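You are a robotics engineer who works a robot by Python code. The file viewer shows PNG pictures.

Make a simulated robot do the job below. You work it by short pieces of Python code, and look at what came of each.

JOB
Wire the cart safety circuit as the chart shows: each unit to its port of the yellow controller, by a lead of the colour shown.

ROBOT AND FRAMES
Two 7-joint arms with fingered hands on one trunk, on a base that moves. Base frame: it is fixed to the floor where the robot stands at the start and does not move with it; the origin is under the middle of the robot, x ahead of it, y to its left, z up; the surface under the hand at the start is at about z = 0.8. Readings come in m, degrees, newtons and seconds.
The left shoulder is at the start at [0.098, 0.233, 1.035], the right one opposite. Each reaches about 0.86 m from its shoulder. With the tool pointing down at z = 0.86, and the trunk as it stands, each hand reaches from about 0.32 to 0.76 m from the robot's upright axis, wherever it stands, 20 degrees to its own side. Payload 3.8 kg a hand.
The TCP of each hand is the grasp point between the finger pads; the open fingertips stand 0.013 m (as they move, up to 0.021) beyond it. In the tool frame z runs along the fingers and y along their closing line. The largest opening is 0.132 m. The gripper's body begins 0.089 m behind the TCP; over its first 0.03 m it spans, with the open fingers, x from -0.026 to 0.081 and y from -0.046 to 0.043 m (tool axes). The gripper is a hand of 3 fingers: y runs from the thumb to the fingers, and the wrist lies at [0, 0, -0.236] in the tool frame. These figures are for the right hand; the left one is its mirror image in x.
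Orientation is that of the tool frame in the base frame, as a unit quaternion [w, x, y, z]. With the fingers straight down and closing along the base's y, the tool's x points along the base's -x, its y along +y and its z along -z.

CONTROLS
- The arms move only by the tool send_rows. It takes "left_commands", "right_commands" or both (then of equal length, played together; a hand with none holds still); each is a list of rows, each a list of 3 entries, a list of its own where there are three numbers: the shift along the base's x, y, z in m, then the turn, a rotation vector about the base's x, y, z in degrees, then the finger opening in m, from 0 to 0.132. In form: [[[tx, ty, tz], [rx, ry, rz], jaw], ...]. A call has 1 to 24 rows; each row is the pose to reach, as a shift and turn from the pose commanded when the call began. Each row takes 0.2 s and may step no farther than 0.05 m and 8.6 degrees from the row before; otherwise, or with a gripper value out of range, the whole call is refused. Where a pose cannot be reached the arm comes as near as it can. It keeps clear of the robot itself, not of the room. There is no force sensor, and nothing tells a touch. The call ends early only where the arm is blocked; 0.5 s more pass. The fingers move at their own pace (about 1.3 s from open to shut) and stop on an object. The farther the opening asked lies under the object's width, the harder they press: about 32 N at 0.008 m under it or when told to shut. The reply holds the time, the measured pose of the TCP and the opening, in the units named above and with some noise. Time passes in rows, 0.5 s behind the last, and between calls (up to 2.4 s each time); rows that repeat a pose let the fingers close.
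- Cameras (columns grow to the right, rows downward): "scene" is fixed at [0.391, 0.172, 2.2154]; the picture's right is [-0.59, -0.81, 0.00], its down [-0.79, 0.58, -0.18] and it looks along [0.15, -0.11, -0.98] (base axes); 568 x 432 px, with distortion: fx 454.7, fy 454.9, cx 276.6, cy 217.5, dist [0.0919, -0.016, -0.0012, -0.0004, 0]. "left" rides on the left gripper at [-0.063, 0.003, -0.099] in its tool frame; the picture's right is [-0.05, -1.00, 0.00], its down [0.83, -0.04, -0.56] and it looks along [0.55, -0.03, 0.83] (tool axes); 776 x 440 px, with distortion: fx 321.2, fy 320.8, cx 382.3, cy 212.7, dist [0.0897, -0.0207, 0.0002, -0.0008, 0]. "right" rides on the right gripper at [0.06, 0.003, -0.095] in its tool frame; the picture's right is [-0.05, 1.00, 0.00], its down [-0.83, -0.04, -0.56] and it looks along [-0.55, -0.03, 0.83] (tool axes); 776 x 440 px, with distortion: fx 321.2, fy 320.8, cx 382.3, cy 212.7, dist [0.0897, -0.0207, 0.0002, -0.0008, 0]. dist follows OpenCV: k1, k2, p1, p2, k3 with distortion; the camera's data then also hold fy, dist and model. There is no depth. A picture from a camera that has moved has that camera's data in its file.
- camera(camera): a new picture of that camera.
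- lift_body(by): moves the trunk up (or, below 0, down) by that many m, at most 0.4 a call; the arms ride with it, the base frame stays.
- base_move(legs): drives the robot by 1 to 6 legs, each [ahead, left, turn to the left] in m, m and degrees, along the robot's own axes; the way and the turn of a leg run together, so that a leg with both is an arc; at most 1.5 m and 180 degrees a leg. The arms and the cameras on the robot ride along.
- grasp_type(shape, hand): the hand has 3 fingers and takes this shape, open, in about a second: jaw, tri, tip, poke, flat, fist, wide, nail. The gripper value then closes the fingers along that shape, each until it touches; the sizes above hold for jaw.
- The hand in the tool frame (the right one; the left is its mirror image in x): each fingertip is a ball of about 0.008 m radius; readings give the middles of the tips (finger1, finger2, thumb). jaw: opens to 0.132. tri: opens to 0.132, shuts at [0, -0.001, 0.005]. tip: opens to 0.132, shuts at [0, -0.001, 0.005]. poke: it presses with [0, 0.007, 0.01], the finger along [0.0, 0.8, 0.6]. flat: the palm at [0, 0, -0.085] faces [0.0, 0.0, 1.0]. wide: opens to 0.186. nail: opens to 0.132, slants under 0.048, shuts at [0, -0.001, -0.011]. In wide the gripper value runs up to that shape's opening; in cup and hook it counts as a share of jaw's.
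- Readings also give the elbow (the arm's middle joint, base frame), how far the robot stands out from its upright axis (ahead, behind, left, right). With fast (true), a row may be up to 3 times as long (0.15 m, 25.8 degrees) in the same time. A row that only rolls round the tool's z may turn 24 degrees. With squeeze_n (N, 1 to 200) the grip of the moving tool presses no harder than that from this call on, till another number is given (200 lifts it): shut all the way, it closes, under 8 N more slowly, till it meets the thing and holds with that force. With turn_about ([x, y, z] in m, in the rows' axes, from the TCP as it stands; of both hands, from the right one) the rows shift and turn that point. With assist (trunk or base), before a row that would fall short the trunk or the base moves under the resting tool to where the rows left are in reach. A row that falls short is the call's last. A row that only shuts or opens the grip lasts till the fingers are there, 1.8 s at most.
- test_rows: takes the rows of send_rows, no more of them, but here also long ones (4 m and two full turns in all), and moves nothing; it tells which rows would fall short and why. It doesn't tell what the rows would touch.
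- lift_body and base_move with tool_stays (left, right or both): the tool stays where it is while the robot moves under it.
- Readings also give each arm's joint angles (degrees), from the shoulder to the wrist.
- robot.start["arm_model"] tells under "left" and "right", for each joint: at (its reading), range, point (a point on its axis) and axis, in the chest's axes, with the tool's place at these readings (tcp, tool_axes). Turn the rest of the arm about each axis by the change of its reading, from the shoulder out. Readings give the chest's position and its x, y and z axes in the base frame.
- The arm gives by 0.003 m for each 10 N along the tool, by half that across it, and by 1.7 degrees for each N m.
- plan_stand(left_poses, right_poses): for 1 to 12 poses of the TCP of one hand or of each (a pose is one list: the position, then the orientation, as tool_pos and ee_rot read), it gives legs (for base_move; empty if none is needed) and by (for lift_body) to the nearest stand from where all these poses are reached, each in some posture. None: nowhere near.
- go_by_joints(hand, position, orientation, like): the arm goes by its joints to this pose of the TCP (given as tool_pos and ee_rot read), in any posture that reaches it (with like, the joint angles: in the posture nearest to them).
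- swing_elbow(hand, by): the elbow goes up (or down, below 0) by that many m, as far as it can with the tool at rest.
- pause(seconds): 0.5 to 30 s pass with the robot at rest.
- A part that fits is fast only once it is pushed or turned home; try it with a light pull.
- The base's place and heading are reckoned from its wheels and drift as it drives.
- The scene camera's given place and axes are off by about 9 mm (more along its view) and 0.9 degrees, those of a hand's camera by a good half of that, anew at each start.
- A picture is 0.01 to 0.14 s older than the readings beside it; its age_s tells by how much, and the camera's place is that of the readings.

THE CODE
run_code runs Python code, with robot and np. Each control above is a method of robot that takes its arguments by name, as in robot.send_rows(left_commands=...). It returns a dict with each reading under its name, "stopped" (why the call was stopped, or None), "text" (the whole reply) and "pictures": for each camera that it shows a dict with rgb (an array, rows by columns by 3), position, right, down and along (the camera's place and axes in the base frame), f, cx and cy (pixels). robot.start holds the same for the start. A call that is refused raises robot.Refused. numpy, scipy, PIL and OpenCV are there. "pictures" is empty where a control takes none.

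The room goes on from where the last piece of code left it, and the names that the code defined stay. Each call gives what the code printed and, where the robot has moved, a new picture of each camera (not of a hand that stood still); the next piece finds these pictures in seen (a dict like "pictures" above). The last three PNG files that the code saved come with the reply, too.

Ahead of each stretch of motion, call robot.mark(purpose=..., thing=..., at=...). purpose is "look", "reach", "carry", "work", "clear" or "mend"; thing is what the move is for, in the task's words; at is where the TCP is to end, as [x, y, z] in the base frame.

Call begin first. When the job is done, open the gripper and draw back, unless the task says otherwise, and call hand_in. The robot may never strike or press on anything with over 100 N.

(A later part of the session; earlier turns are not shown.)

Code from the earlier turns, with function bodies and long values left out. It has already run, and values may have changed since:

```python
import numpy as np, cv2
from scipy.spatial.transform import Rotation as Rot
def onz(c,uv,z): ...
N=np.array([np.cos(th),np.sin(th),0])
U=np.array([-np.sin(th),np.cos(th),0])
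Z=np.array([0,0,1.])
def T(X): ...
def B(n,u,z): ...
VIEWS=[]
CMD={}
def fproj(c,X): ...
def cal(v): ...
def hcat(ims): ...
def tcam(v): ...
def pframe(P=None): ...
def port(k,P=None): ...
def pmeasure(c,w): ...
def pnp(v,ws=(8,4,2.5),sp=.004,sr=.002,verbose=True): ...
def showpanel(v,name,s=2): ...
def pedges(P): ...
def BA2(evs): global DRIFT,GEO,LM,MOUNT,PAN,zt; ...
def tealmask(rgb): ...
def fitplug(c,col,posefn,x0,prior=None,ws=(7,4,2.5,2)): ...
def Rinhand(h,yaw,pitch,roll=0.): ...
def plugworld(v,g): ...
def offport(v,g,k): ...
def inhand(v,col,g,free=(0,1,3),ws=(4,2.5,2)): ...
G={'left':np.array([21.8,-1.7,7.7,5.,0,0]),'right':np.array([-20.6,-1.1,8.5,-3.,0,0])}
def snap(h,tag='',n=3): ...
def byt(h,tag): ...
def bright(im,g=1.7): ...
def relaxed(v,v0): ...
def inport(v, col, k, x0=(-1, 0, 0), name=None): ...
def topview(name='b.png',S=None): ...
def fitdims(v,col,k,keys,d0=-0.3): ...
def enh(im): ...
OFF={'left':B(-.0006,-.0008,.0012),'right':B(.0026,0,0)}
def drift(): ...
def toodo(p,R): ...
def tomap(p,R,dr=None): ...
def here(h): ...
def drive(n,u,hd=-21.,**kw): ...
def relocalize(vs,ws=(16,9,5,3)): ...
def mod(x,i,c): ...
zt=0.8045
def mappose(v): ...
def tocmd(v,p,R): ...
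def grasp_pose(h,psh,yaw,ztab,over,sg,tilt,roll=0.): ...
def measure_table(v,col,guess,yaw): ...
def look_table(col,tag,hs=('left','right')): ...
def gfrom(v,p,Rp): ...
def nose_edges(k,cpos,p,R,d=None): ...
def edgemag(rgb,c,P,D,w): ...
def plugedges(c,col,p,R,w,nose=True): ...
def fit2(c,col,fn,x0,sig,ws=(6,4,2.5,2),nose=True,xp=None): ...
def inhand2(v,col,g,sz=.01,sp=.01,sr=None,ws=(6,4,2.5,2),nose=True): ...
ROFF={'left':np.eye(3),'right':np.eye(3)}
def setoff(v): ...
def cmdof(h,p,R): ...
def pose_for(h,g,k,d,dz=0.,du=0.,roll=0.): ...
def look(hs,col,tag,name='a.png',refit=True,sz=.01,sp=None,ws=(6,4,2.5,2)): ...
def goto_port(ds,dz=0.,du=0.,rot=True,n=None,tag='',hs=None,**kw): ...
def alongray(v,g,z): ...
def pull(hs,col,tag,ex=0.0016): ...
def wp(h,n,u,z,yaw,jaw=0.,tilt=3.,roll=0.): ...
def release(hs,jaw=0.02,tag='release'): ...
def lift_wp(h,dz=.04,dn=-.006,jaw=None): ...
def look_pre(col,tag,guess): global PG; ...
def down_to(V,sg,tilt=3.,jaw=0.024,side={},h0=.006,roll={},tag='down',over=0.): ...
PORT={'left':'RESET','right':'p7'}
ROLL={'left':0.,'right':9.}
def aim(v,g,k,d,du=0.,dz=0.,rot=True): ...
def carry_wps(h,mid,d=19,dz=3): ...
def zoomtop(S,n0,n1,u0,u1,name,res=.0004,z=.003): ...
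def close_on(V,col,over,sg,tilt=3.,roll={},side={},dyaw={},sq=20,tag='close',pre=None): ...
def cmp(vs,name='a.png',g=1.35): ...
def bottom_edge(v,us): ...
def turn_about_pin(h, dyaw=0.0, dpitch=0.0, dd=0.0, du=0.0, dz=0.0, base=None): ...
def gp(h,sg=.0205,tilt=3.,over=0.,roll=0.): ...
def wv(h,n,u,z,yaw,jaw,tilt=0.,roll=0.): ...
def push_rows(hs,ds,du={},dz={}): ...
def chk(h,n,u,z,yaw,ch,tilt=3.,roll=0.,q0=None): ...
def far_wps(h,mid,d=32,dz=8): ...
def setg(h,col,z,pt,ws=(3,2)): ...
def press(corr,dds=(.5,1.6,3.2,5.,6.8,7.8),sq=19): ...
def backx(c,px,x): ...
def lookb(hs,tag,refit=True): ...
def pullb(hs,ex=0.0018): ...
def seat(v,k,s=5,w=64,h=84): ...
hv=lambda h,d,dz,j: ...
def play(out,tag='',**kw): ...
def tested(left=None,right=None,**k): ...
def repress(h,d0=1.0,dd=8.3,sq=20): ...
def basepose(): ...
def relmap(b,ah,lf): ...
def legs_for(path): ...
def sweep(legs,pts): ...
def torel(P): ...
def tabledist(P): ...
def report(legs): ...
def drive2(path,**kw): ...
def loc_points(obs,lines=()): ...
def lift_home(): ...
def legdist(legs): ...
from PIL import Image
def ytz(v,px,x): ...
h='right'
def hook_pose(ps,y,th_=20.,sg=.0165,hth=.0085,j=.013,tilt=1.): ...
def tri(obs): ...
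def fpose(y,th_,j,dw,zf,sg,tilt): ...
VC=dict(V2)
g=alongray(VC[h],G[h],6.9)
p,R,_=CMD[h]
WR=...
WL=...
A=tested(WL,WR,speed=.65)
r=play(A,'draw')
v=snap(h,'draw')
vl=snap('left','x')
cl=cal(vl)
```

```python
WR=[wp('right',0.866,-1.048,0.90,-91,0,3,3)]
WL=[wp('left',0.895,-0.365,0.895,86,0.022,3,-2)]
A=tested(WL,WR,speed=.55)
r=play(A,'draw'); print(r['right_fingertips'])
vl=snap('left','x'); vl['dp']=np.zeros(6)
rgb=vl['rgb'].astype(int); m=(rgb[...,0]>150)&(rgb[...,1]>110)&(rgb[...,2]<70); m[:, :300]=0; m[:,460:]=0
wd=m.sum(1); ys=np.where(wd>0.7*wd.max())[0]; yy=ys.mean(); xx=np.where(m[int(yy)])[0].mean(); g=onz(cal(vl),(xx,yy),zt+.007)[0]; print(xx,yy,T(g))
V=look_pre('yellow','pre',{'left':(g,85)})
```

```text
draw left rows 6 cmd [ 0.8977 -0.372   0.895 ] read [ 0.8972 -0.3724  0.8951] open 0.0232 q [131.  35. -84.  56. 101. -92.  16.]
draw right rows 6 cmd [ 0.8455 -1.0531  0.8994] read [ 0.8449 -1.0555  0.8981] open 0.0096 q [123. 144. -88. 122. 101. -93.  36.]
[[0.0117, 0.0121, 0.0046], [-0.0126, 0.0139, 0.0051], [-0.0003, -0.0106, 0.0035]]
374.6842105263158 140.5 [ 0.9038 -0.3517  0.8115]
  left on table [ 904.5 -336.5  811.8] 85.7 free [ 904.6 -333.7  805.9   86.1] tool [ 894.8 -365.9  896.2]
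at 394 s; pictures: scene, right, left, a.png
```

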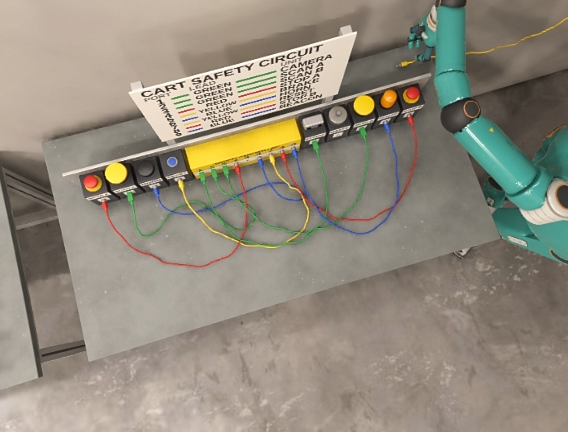

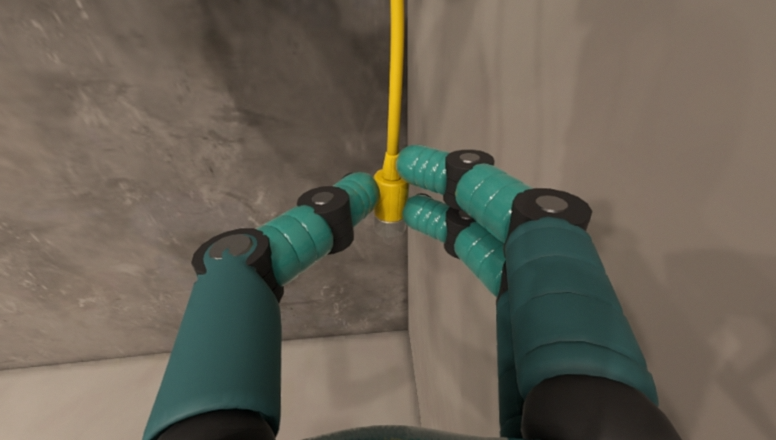

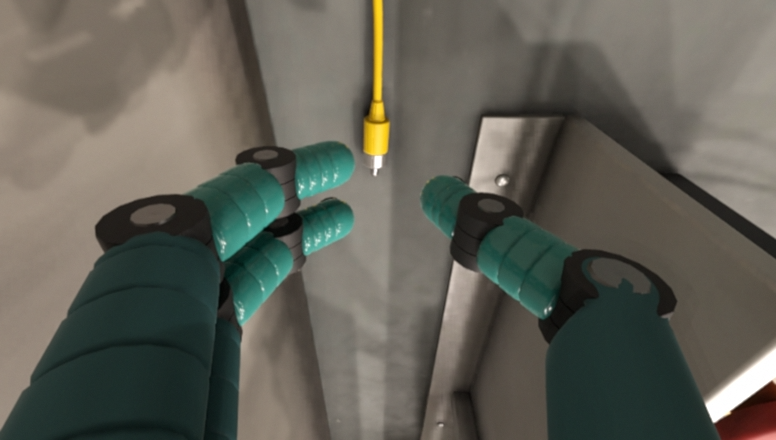

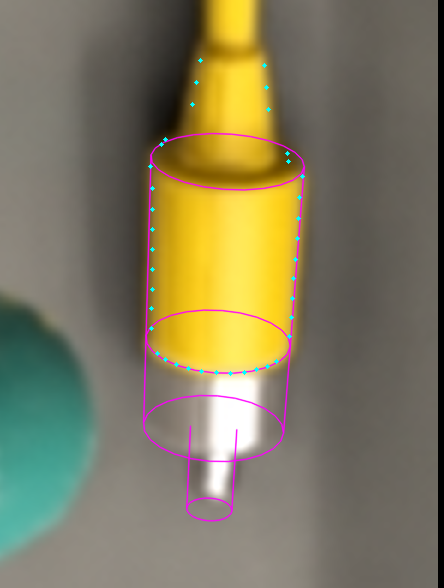

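```python
robot.mark(purpose='reach',thing='yellow lead, far plug',at=[float(x) for x in gp('left')[0]])
r=down_to(V,0.0203,3.,0.022,h0=.007,roll={'left':-2.})
V=look_table('yellow','tab',('left',))
```

```text
down left rows 4 cmd [ 0.9065 -0.3634  0.824 ] read [ 0.9064 -0.3632  0.8223] open 0.0232 q [125.  33. -87.  55.  98. -85.  15.]
  left on table [ 904.4 -336.7  811.8] 86.0 free [ 904.3 -334.8  809.1   86.6] tool [ 903.5 -355.6  823.5]
at 396 s; pictures: scene, left, a.png
```

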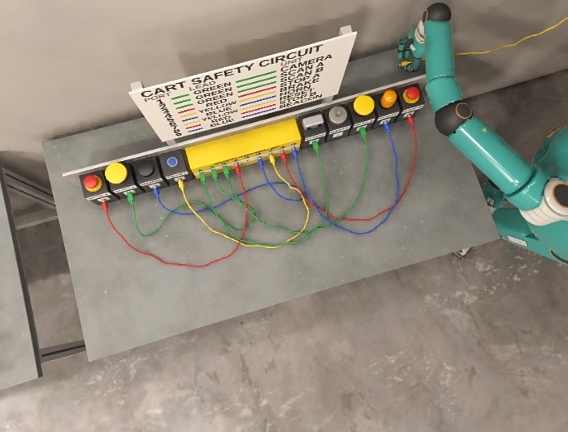

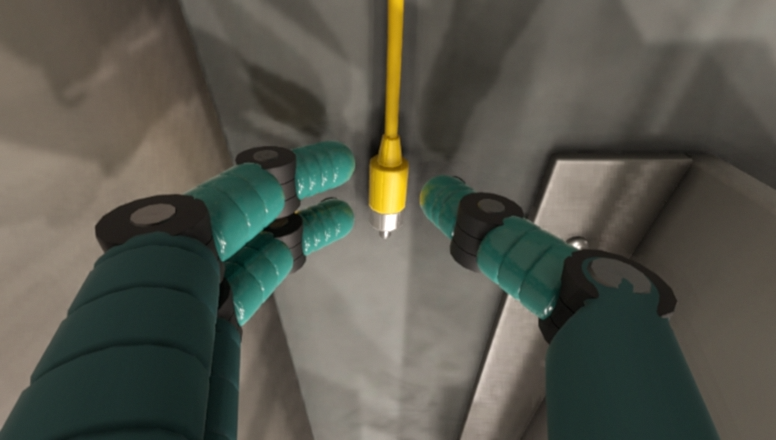

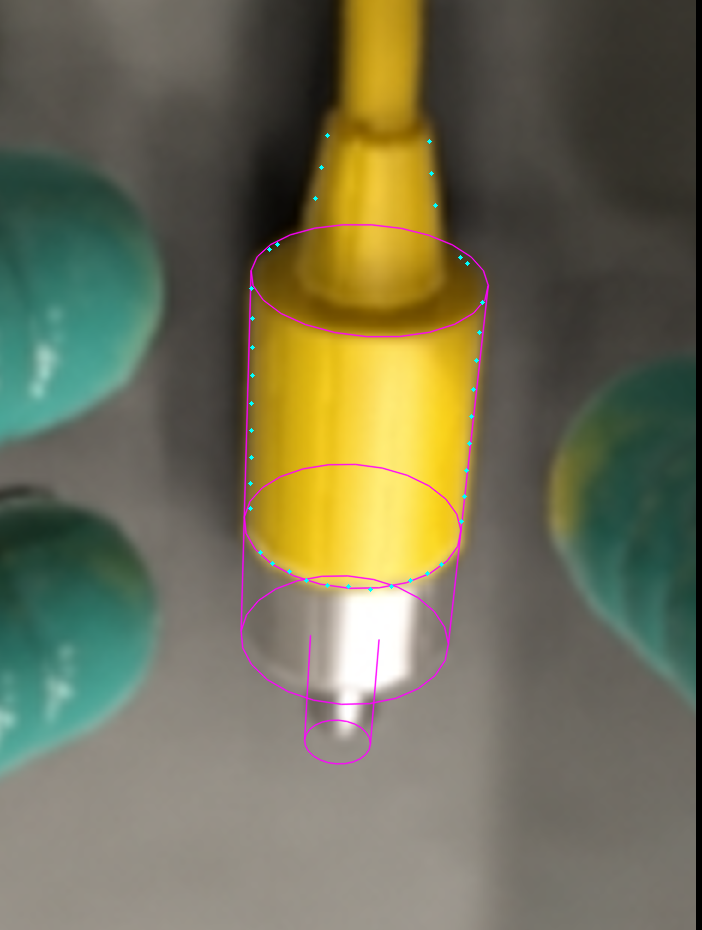

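```python
V2=close_on(V,'yellow',0.0033,0.0200,3.,roll={'left':-1.5},sq=8); VC['left']=V2['left']
```

```text
close left rows 4 cmd [ 0.9063 -0.3647  0.8153] read [ 0.9076 -0.3656  0.8149] open 0.0081 q [124.  32. -87.  54.  98. -84.  15.]
  left [[-0.0127, 0.0126, 0.0053], [0.0116, 0.0127, 0.0049], [-0.0004, -0.0129, 0.0041]] expected [20.  -2.   6.9 -0.1  3.2  1.9] fit [20.6 -2.1  6.9  5.9  3.2  1.9] free z [23. 10.] 1.8 tool z 817.7 read z 0.8149 tool-cmd [1.5 0.3 2.4] before [ 0.1  0.5 -0.4]
at 398 s; pictures: scene, left, a.png
```

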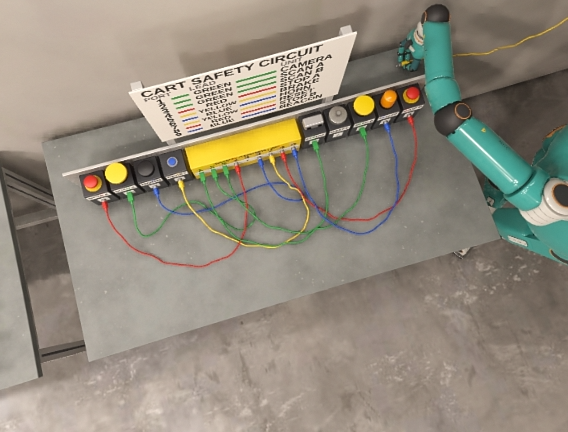

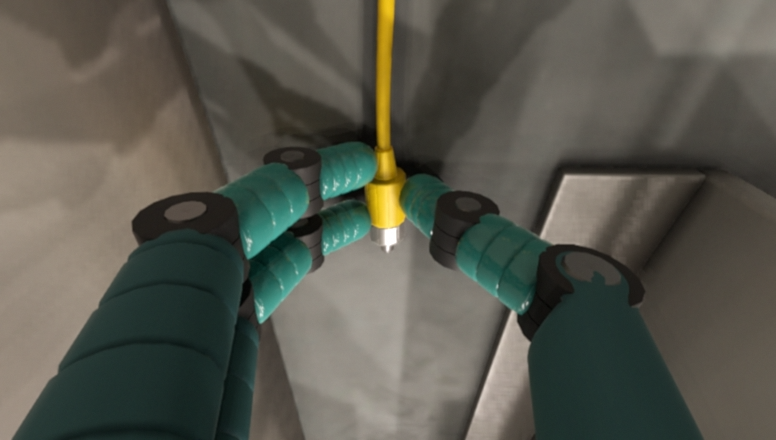

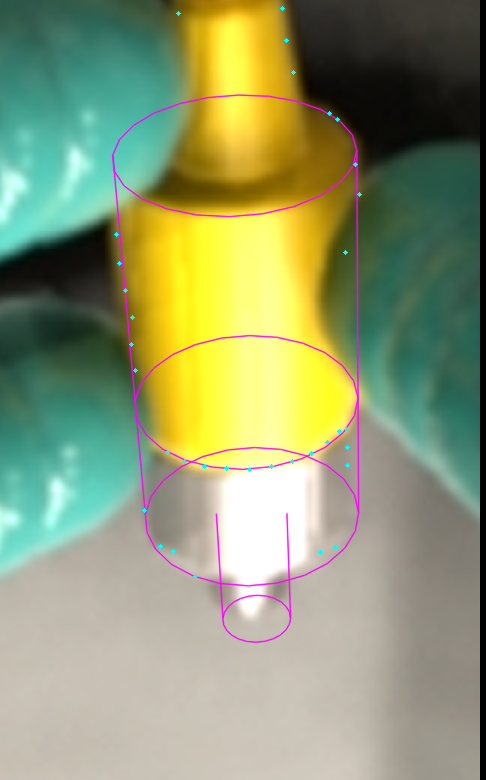

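```python
b=basepose(); nl,ul=relmap(b,0.41,0.35); nr,ur=relmap(b,0.39,-0.35); hl=here('left'); hr=here('right'); print(hl,hr,(nl,ul),(nr,ur))
p,R,_=CMD['left']
WL=[(p+Z*.03-U*.004-N*.001,R,0.),wp('left',0.893,hl[1]-.018,0.915,88,0,3,-1.5),wp('left',0.85,-0.392,0.995,92),wp('left',0.72,-0.375,1.005,99),wp('left',nl,ul,0.98,b[2]+82)]
WR=[wp('right',hr[0]+.001,hr[1]-.002,hr[2]+.012,-91,0,3,3),wp('right',0.872,hr[1]-.012,0.955,-90,0,3,2),wp('right',0.876,-1.07,0.995,-87),wp('right',0.876,-1.035,1.0,-75),wp('right',nr,ur,0.98,b[2]-82)]
A=tested(WL,WR,speed=.75); ds=[round(float(np.linalg.norm(a[0]-b_[0])),3) for a,b_ in zip(A['left'],A['right'])]; print(ds)
assert max(ds)<0.73
A['left']=[[p+Z*.002,R,0.]]+A['left']; A['right']=[list(CMD['right'])]+A['right']
robot.mark(purpose='carry',thing='yellow lead to port 5 and BRAKE',at=[float(x) for x in port('BRAKE')-N*.03])
r=play(A,'lift'); print(r['left_fingertips'],r['right_fingertips'])
VL={h:snap(h,'lift') for h in ('left','right')}
cmp([VC['left'],VL['left']],'a.png'); cmp([VC['right'],VL['right']],'b.png')
path=[(0.05,-0.72,10.),(-0.04,-0.40,-1.),(0.083,0.085,-1.)]
L=legs_for(path); report(L); print(legdist(L))
```

```text
[ 0.9034 -0.357   0.8148] [ 0.866 -1.048  0.9  ] (np.float64(0.5385416071018992), np.float64(-0.20730835799050001)) (np.float64(0.8693906679847756), np.float64(-0.8245108360420053))
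[0.694, 0.69, 0.687, 0.685, 0.684, 0.681, 0.675, 0.671, 0.671, 0.674, 0.678, 0.682, 0.685, 0.688, 0.69, 0.693, 0.695, 0.698, 0.699]
lift left rows 20 cmd [ 0.5464 -0.2035  0.9804] read [ 0.5467 -0.2042  0.9803] open 0.0087 q [ 132.  104.  -76.  118.  113. -104.   38.]
lift right rows 20 cmd [ 0.8561 -0.8299  0.9794] read [ 0.8565 -0.8296  0.9786] open 0.0095 q [ 118.  106.  -60.  122.  114. -105.   40.]
[[-0.0122, 0.0109, 0.0049], [0.0119, 0.012, 0.0048], [-0.0004, -0.0129, 0.0041]] [[0.0117, 0.0121, 0.0046], [-0.0126, 0.0139, 0.0051], [-0.0003, -0.0106, 0.0035]]
legs [[-0.292, 0.1, -19.83], [-0.065, 0.327, -11.0], [0.115, 0.487, 0.0]] end [ 0.083  0.085 -1.   ]
   left_elbow max n 0.282 end [0.282 0.611] to table 0.000
   right_elbow max n 0.752 end [ 0.25  -0.447] to table 0.018
   left_tool_pos max n 0.532 end [0.499 0.427] to table 0.000
   right_tool_pos max n 0.851 end [ 0.466 -0.27 ] to table 0.000
   kneeL max n 0.396 end [0.236 0.242] to table 0.032
   kneeR max n 0.550 end [ 0.23  -0.078] to table 0.038
   hipL max n 0.197 end [0.037 0.296] to table 0.135
   back max n 0.048 end [-0.195  0.19 ] to table 0.390
0.29774729138834916
at 403 s; pictures: scene, right, left, a.png, b.png
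```

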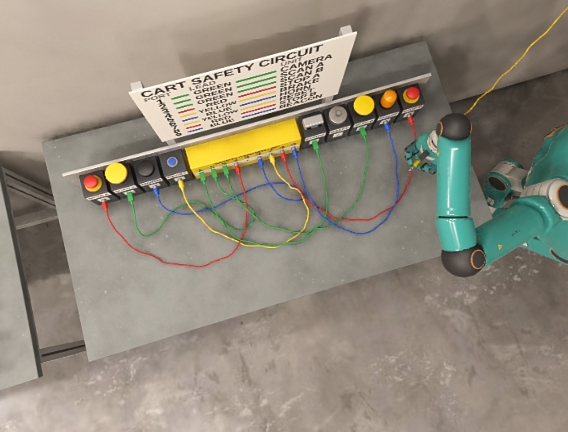

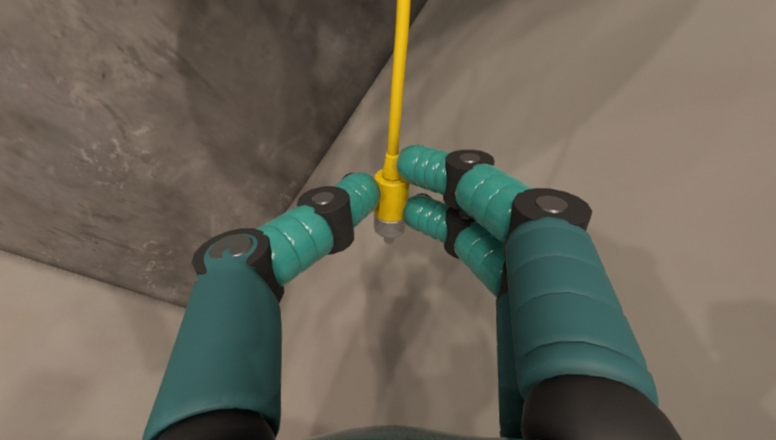

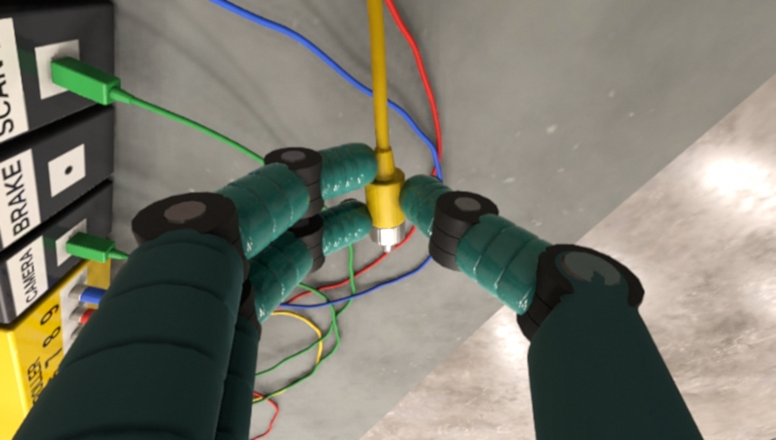

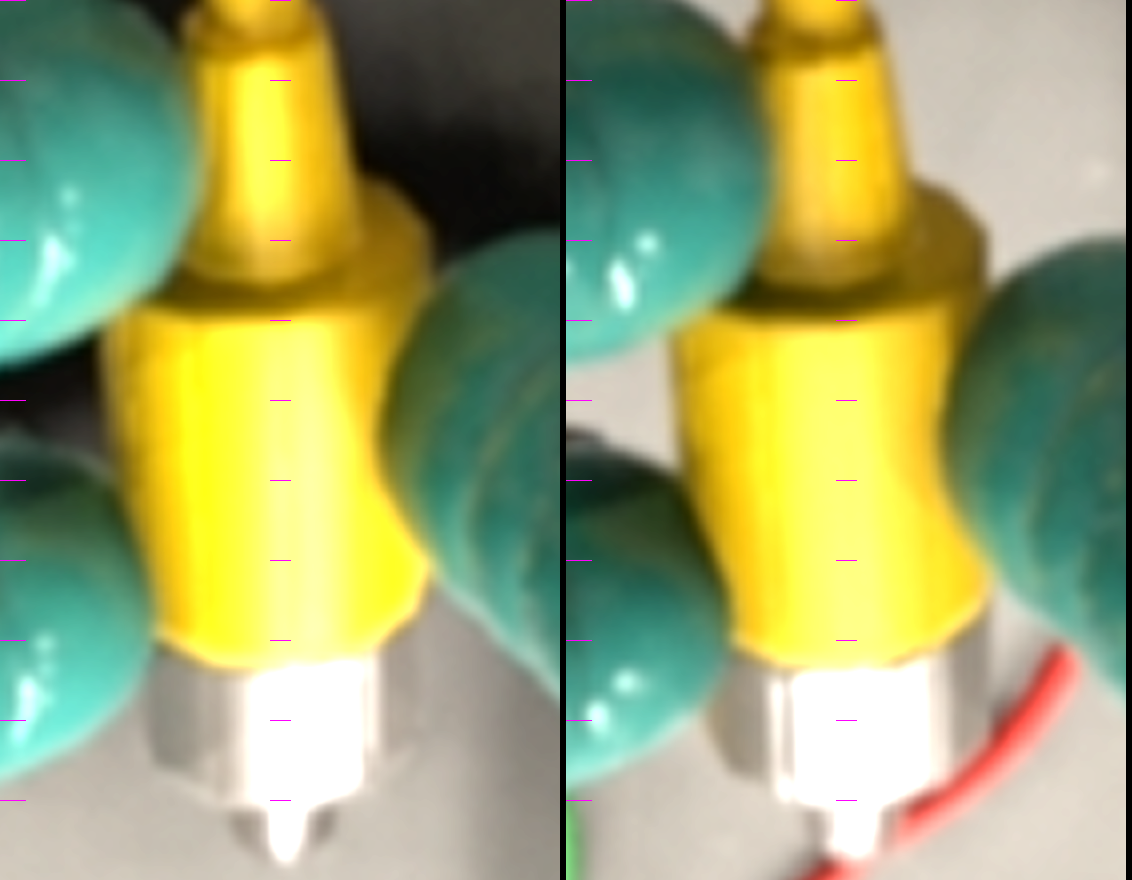

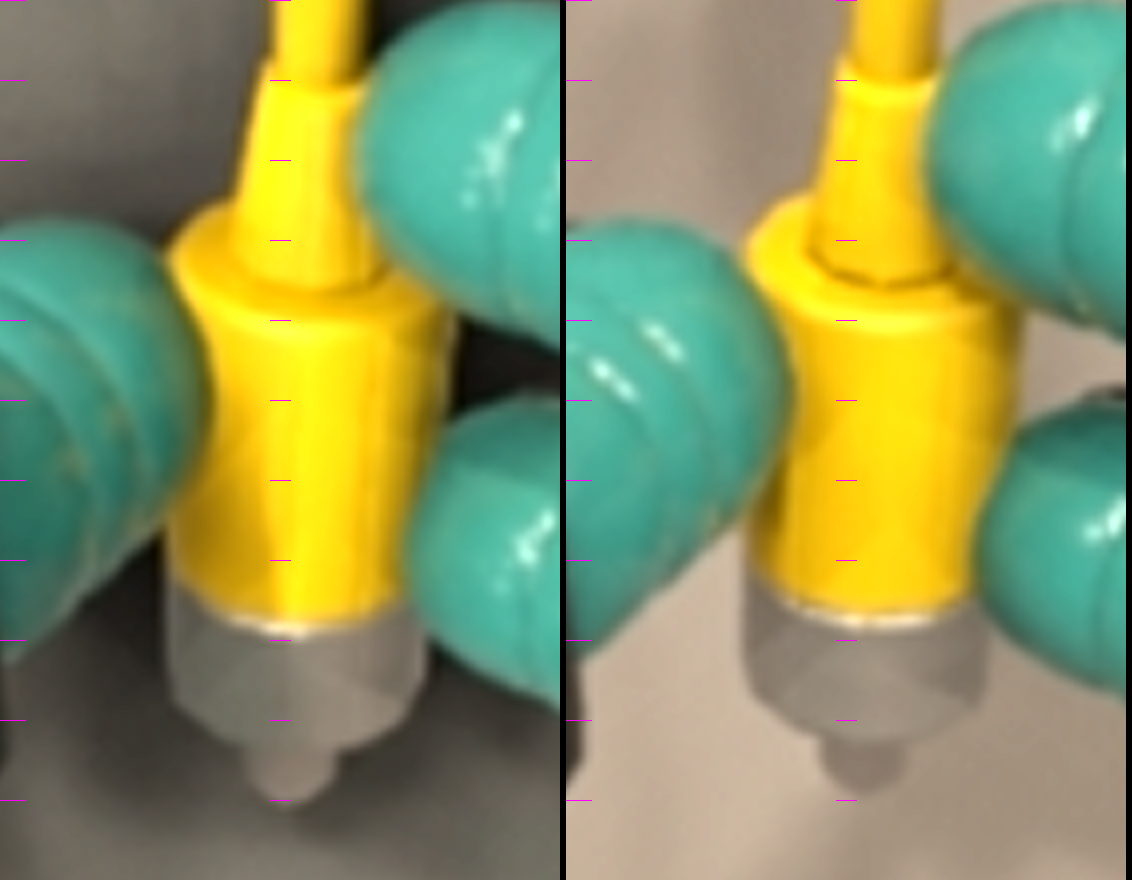

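```python
path=[(0.05,-0.735,10.),(-0.04,-0.40,-1.),(0.080,0.085,-1.)]
L=legs_for(path); print(legdist(L))
r=drive2(path); print(r['left_opening'],r['right_opening'])
VQ={h:snap(h,'F') for h in ('left','right')}
```

```text
0.29849088508407956
base [ 0.108  0.067 -2.87 ] None
hands [0.531 0.393 0.982] [ 0.476 -0.301  0.979]
0.0086 0.0095
at 413 s; pictures: scene, right, left
```

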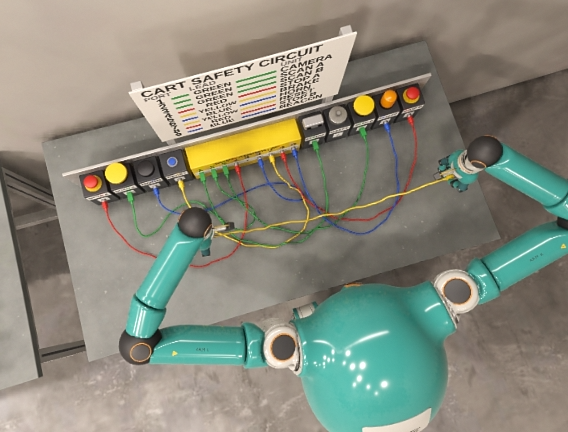

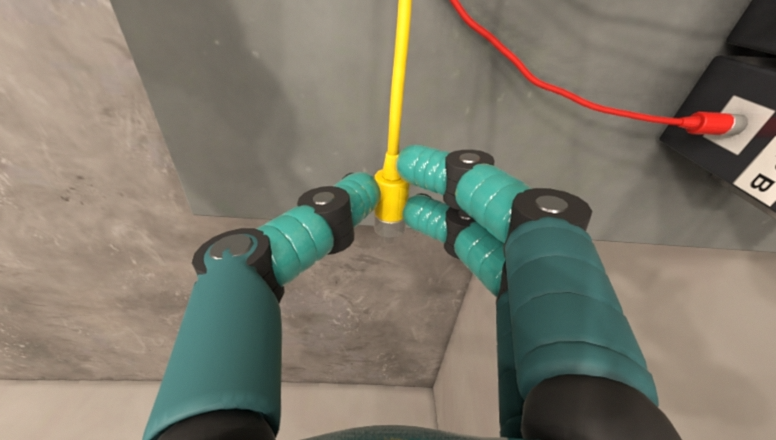

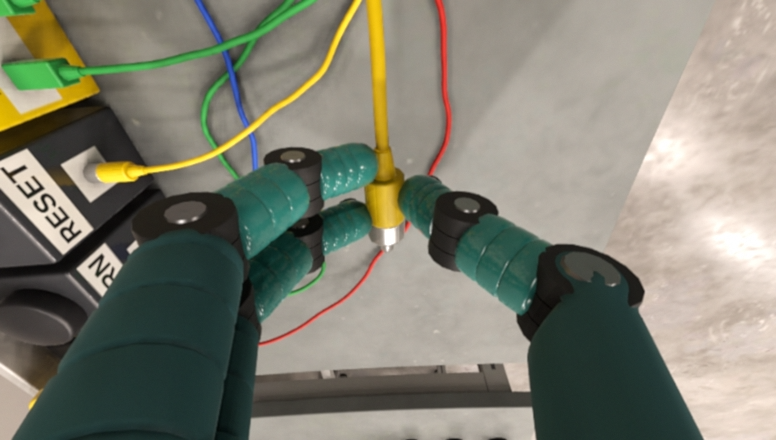

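```python
vl_=VQ['left']; vr_=VQ['right']; o,Rp=pframe()
obs=[(vl_,port('p1')-Rp[:,0]*.0134,(37,74)),(vl_,port('RESET')-Rp[:,0]*.019,(113,172)),(vr_,port('STOPB')-Rp[:,0]*.019,(710,124)),(vr_,B(0.268,-0.44,zt),(193,214))]
loc_points(obs)
for h,z,pt in (('left',6.6,3.),('right',6.9,3.)):
    g=alongray(VQ[h],G[h],z); g[4]=pt; g[5]=0; G[h],_,inf=inhand2(VL[h],'yellow',g,ws=(6,4,2.5,2)); print(h,G[h].round(1),inf['rms'])
print(here('left'),here('right'),OFF,{h:Rot.from_matrix(ROFF[h]).as_rotvec(degrees=True).round(2) for h in ROFF})
WL=far_wps('left',[(0.565,0.365,0.975,60),(0.61,0.28,0.945,26,0,3,0)],d=34,dz=11)
WR=far_wps('right',[(0.535,-0.21,0.975,-60),(0.595,-0.11,0.945,-26)],d=34,dz=9)
A=tested(WL,WR,speed=.8); print([round(float(np.linalg.norm(a[0]-b[0])),3) for a,b in zip(A['left'],A['right'])])
```

```text
drift change [-15.   15.7  25.3] res [-0.8 -0.2  1.2  0.6  1.   1.  -1.7  0.6] base [ 0.092  0.077 -1.421]
left [20.4 -2.7  6.6  7.6  3.  -0. ] 0.3616523363130393
right [-20.9   0.2   6.9  -5.1   3.    0. ] 0.16441677931898635
[0.5069 0.4136 0.982 ] [ 0.4695 -0.2821  0.9792] {'left': array([0., 0., 0.]), 'right': array([0., 0., 0.])} {'left': array([0.28, 0.09, 0.07]), 'right': array([ 0.33,  0.08, -0.  ])}
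[0.682, 0.651, 0.62, 0.589, 0.555, 0.519, 0.483, 0.448, 0.417, 0.391, 0.369, 0.35, 0.333, 0.317, 0.305, 0.296, 0.297]
at 413 s; pictures: scene
```

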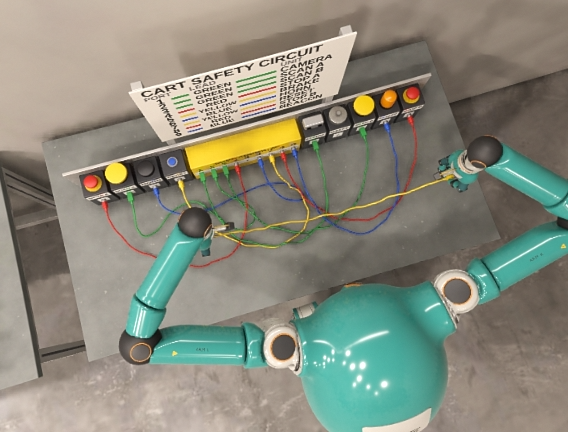

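```python
robot.mark(purpose='carry',thing='yellow lead to port 5 and BRAKE',at=[float(x) for x in WL[-1][0]])
r=play(A,'carry'); print(r['left_fingertips'],r['right_fingertips'])
vs=[snap(h,'reloc') for h in ('left','right')]
relocalize(vs)
V={}
look(('left','right'),'yellow','carry')
```

```text
carry left rows 17 cmd [0.7157 0.2105 0.8712] read [0.7146 0.2088 0.8694] open 0.0086 q [120.  64. -77.  91.  98. -89. -43.]
carry right rows 17 cmd [ 0.6925 -0.0852  0.8695] read [ 0.6925 -0.0886  0.8692] open 0.0095 q [114.  54. -65.  87.  90. -97. -37.]
[[-0.0121, 0.0118, 0.0044], [0.0121, 0.0135, 0.0053], [-0.0004, -0.0121, 0.0044]] [[0.0117, 0.0121, 0.0046], [-0.0126, 0.0139, 0.0051], [-0.0003, -0.0106, 0.0035]]
drift [ 4.7  0.8 -3.5 -0.7  1.7  0.1  1.  -0.8  0.1] [54, 158] med 0.13
   left 52 g [20.1 -1.8  6.6  6.7  3.  -0. ] res 0.42 OFF PORT [-32.4  -1.1  10.3  -1.1   0.2  -0.5] | free z,pitch [8.7 1.9] [0.8 1.6] | tool-cmd [-2.3 -0.4 -0.7]
   right 157 g [-21.1   0.    6.9  -5.2   3.    0. ] res 0.22 OFF PORT [-30.9  -1.3  10.7  -0.3   0.2  -0.2] | free z,pitch [9.7 2.7] [0.8 1.6] | tool-cmd [-0.3 -1.5  1.6]
at 416 s; pictures: scene, right, left, a.png
```

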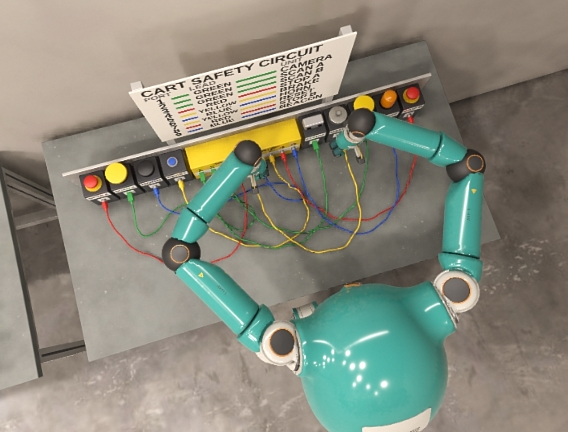

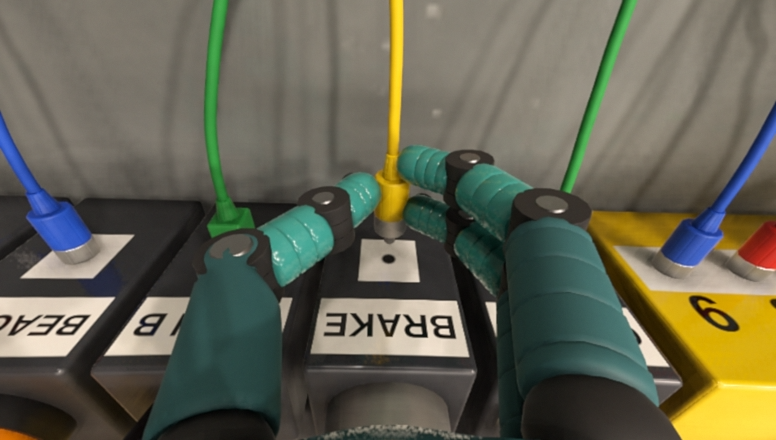

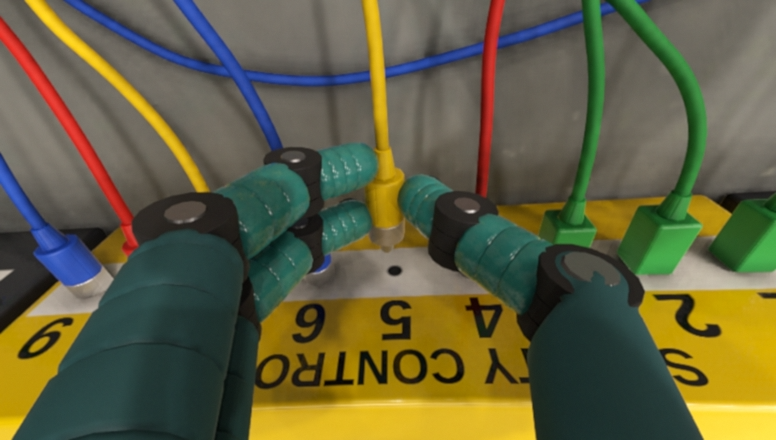

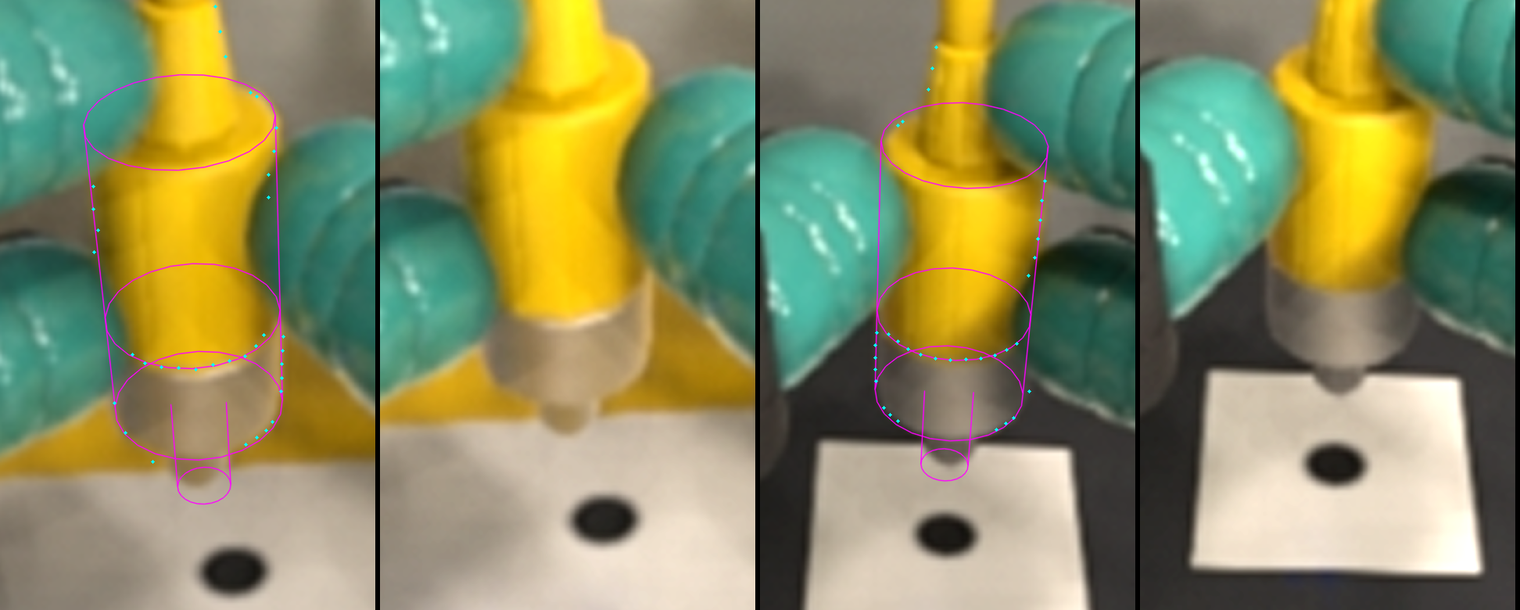

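```python
def isy(v):
    a=v['rgb'][195:210,382:394].reshape(-1,3).mean(0); return a[0]>110 and a[1]>80 and a[2]<70 and a[1]>.6*a[0]
for i,v in enumerate(VIEWS):
    if 'g' in v and v['hand']!='scene' and isy(v):
        h=v['hand']; k=('p7' if h=='left' else 'RESET') if i<200 else PORT[h]
        ks_=min(('p7','RESET','p5','BRAKE'),key=lambda k:abs(offport(v,v['g'],k)[1]))
        gf,_,inf2=inhand2(v,'yellow',v['g'],sz=4,sp=5,ws=(3,2))
        print(i,h,v['tag'],ks_,v['g'].round(1),'off',offport(v,v['g'],ks_).round(1),'free',gf[[2,4]].round(1))
```

```text
59 left y1d RESET [20.9 -0.7  5.7  4.1  3.7 -0.1] off [-21.6   2.1   1.4   0.9   0.7  -0.2] free [6.5 7. ]
60 right y1d p7 [-22.3  -0.9   6.2  -4.4   4.   -0.5] off [-17.    2.7   2.2  -0.1   1.    8.7] free [8.  5.8]
61 left y1e RESET [20.8 -1.   5.7  4.6  3.7 -0.1] off [-9.7  0.2  0.7  0.6 -0.   0. ] free [7.5 3.6]
63 left y1f RESET [20.6 -1.2  6.4  5.3  3.7 -0.1] off [-0.9 -0.2  0.1  1.  -0.5  0.2] free [7.4 4.7]
64 left y1g RESET [21.2 -1.2  6.4  5.1  3.7 -0.1] off [-0.9 -0.3  0.1  1.1 -0.2  0.1] free [7.6 4.8]
71 right y2e p7 [-21.1  -2.1   6.9  -9.3   2.8   0. ] off [-21.5   0.7   1.9  -3.7  -0.5   9.1] free [10.6  0.4]
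84 right carry p7 [-19.1  -1.3   6.5  -5.8   2.9   0.2] off [-17.6  -2.7   2.4   0.5   0.1   9.1] free [10.9  1.9]
85 right mouth p7 [-19.4  -1.3   7.1  -6.7   1.2   0.2] off [-10.3   1.2  -0.5  -0.6  -0.2   9.2] free [9.6 2. ]
86 right in p7 [-19.2  -1.7   7.1  -7.8   1.2   0.2] off [-7.  -0.5  0.2 -1.6 -0.4  9.1] free [8.7 3.8]
87 right in2 p7 [-19.   -1.6   7.1  -8.    1.2   0.2] off [-6.  -0.6  0.1 -1.8 -0.6  9.1] free [9.1 3.6]
88 right sq p7 [-18.7  -1.6   7.1  -7.8   1.2   0.2] off [-5.3 -1.   0.6  0.9 -2.5  8.8] free [9.4 2.5]
89 right push p7 [-18.8  -1.6   7.1  -7.9   1.2   0.2] off [-1.  -0.8  0.5  0.1 -2.3  8.8] free [9.9 1.8]
90 right push p7 [-18.5  -1.7   7.1  -8.4   1.2   0.2] off [-1.  -0.6  0.8 -0.1 -1.7  8.9] free [9.6 2.3]
91 right pull p7 [-19.   -1.8   7.1  -8.3   1.2   0.2] off [-1.1 -1.   1.3 -0.5 -0.7  8.6] free [10.1  0. ]
182 left repress RESET [21.2 -0.5  7.   4.2  3.   0. ] off [ 0.3  0.6 -0.9  0.7 -0.7 -0. ] free [7.1 4.1]
247 left carry p5 [20.1 -1.8  6.6  6.7  3.  -0. ] off [-32.4  -1.1  10.3  -1.1   0.2  -0.5] free [8.7 1.9]
248 right carry BRAKE [-21.1   0.    6.9  -5.2   3.    0. ] off [-30.9  -1.3  10.7  -0.3   0.2  -0.2] free [9.7 2.7]
at 416 s; pictures: none, as the robot has not moved
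```

```python
hs=('left','right')
setg('left','yellow',7.0,2.8); setg('right','yellow',7.3,2.8)
robot.mark(purpose='work',thing='yellow lead plugs into port 5 and BRAKE',at=[float(x) for x in aim(V['left'],G['left'],'p5',0)[0]])
goto_port([19,11.8],dz=.2,n=4,tag='mouth')
look(hs,'yellow','mouth')
```

```text
left [20.4 -1.8  7.   6.7  2.8  0. ] [-32.2  -1.1  10.   -1.2   0.   -0.5]
right [-21.3  -0.    7.3  -5.3   2.8   0. ] [-30.6  -1.3  10.3  -0.4   0.   -0.2]
mouth left rows 4 cmd [0.7361 0.2096 0.8615] read [0.735  0.2092 0.8603] open 0.0086 q [119.  61. -77.  85.  96. -89. -45.]
mouth right rows 4 cmd [ 0.7114 -0.0854  0.8594] read [ 0.7109 -0.0868  0.8579] open 0.0095 q [114.  52. -66.  82.  88. -96. -40.]
{'left': [[-0.0121, 0.0118, 0.0044], [0.0121, 0.0135, 0.0053], [-0.0004, -0.0121, 0.0044]], 'right': [[0.0117, 0.0121, 0.0046], [-0.0126, 0.0139, 0.0051], [-0.0003, -0.0106, 0.0035]]}
   left 28 g [20.4 -1.6  7.   6.   2.8  0. ] res 0.28 OFF PORT [-11.7  -1.    1.   -0.8   0.3  -0.1] | free z,pitch [7.8 2.6] [0.8 1.4] | tool-cmd [-2.2 -1.1  0. ]
   right 138 g [-21.3  -0.    7.3  -5.5   2.8   0. ] res 0.12 OFF PORT [-12.6   1.   -0.2  -0.2   0.   -0.2] | free z,pitch [9.3 2.2] [0.8 1.9] | tool-cmd [-1.1 -0.3  1.2]
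at 418 s; pictures: scene, right, left, a.png
```

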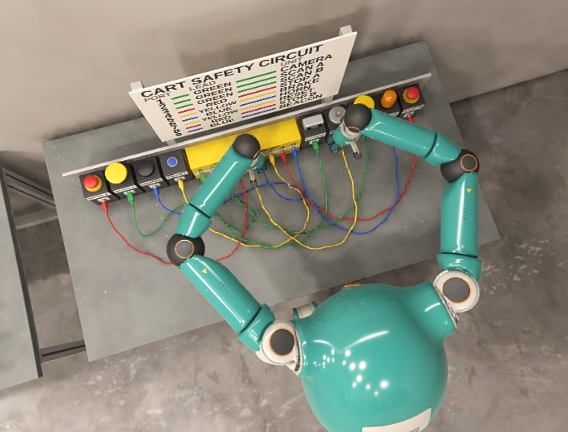

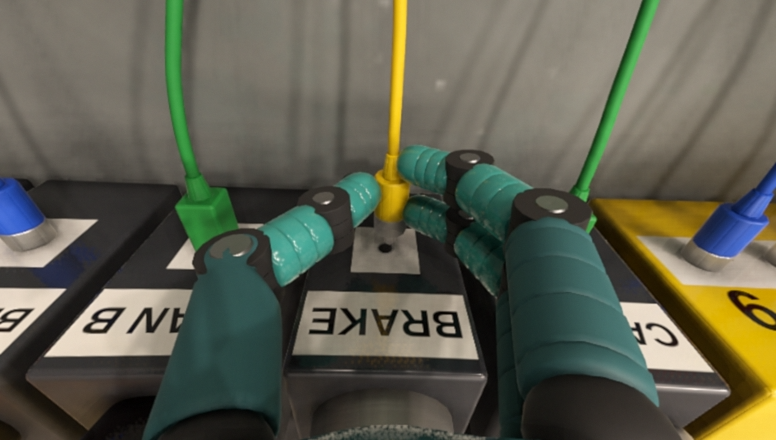

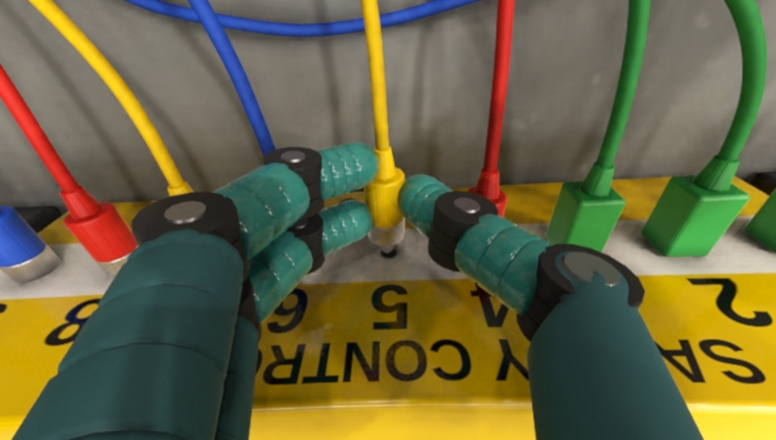

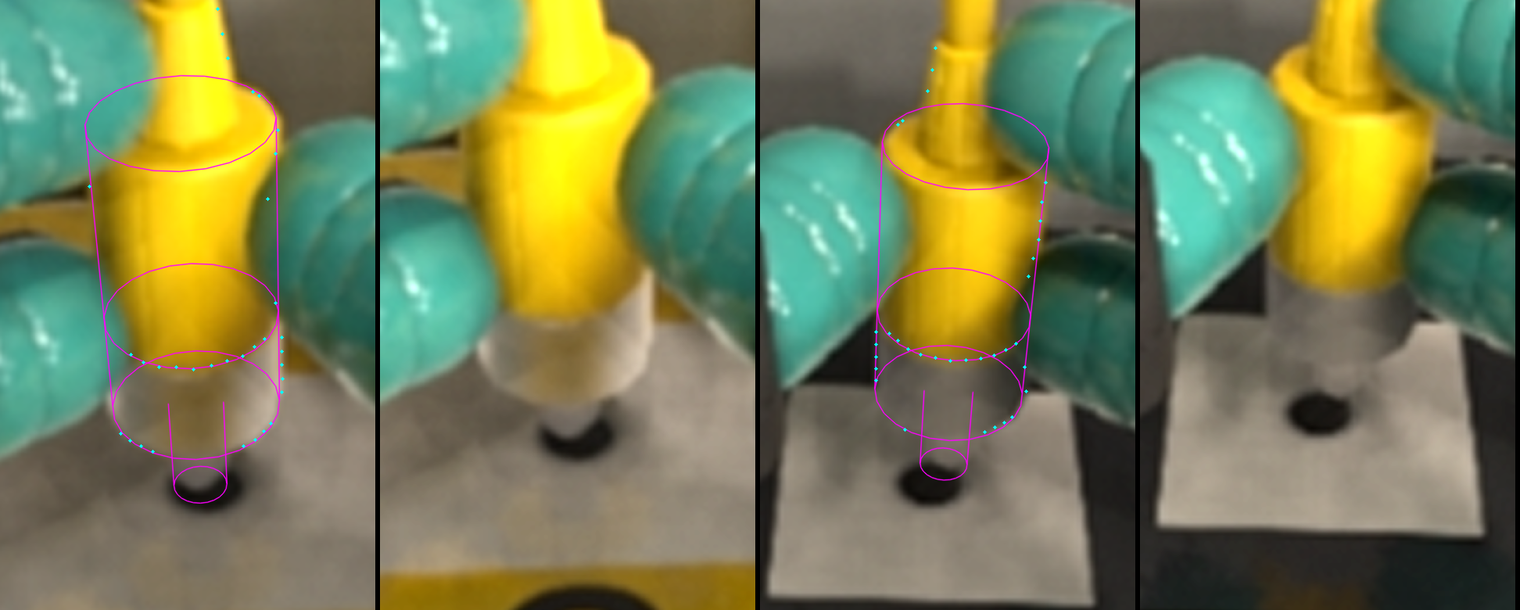

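```python
ims=[]
for h in hs:
    v=V[h]; c=cal(v); o,Rp=pframe(); P=port(PORT[h]); ph=fproj(c,P[None])[0]
    pw,Rw=plugworld(v,G[h]); tip=fproj(c,(pw+Rw[:,0]*.0085)[None])[0]
    s=16; x0,y0=365,225; im=cv2.resize(bright(v['rgb'][y0:y0+40,x0:x0+44],1.5),None,fx=s,fy=s,interpolation=cv2.INTER_CUBIC)
    def q(p): return (int((p[0]-x0+.5)*s),int((p[1]-y0+.5)*s))
    a=np.linspace(0,2*np.pi,24)
    for p in fproj(c,P+.003*(np.cos(a)[:,None]*Rp[:,1]+np.sin(a)[:,None]*Rp[:,2])): cv2.circle(im,q(p),2,(0,255,255),-1)
    cv2.drawMarker(im,q(ph),(0,255,255),0,14,1); cv2.drawMarker(im,q(tip),(255,0,255),0,14,1)
    for sg_ in (-1,1):
        for xx in (0.002,0.005,0.0075): cv2.circle(im,q(fproj(c,(pw+Rw[:,0]*xx+Rw[:,1]*sg_*.0024)[None])[0]),2,(255,0,255),-1)
    ims.append(im); print(h,ph.round(1),tip.round(1),v['dp'].round(4))
Image.fromarray(hcat(ims)).save('a.png')
```

```text
left [390.5 252.9] [387.6 249.4] [-0.0006  0.0012 -0.     -0.0033  0.0005  0.0013]
right [384.9 248.2] [387.4 241.7] [-0.0003 -0.0003  0.001  -0.0002  0.0007  0.0029]
at 418 s; pictures: a.png
```

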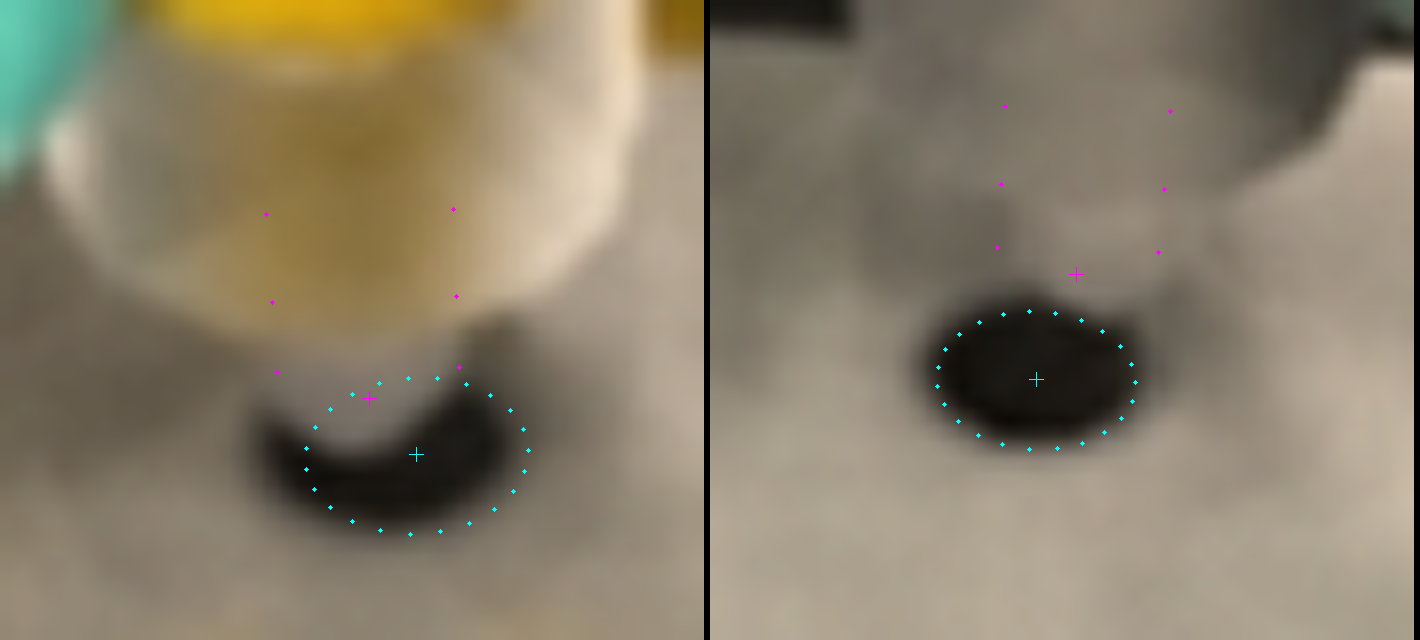

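```python
NEU=dict(V)
du={'left':-.3,'right':-.5}; dz={'left':.4,'right':.2}
W={h:[[*aim(V[h],G[h],PORT[h],d,du=du[h],dz=dz[h]),0.] for d in (11.6,10.4,8.8,7.,5.6)] for h in hs}
r=play(W,'in'); print(r['left_fingertips'],r['right_fingertips'])
look(hs,'yellow','in')
```

```text
in left rows 5 cmd [0.7422 0.2096 0.861 ] read [0.7388 0.2094 0.8611] open 0.0087 q [119.  60. -77.  83.  96. -89. -46.]
in right rows 5 cmd [ 0.7183 -0.0876  0.8598] read [ 0.7149 -0.0891  0.8585] open 0.0094 q [115.  52. -67.  80.  89. -95. -42.]
[[-0.0121, 0.0118, 0.0044], [0.0121, 0.0135, 0.0053], [-0.0004, -0.0121, 0.0044]] [[0.0122, 0.0118, 0.0042], [-0.0126, 0.0139, 0.0051], [-0.0003, -0.0106, 0.0035]]
   left 31 g [20.  -1.5  7.   5.8  2.8  0. ] res 0.28 OFF PORT [-7.7 -3.7  0.8 -0.  -0.5  0. ] | free z,pitch [8.1 2.7] [0.8 1.4] | tool-cmd [-4.2 -4.3  0.6]
   right 128 g [-20.6  -0.1   7.3  -5.7   2.8   0. ] res 0.20 OFF PORT [-7.9 -0.9  0.1 -0.3 -0.1 -0.1] | free z,pitch [8.8 5.5] [0.8 1.6] | tool-cmd [-2.7 -0.5  1.2]
at 419 s; pictures: scene, right, left, a.png
```

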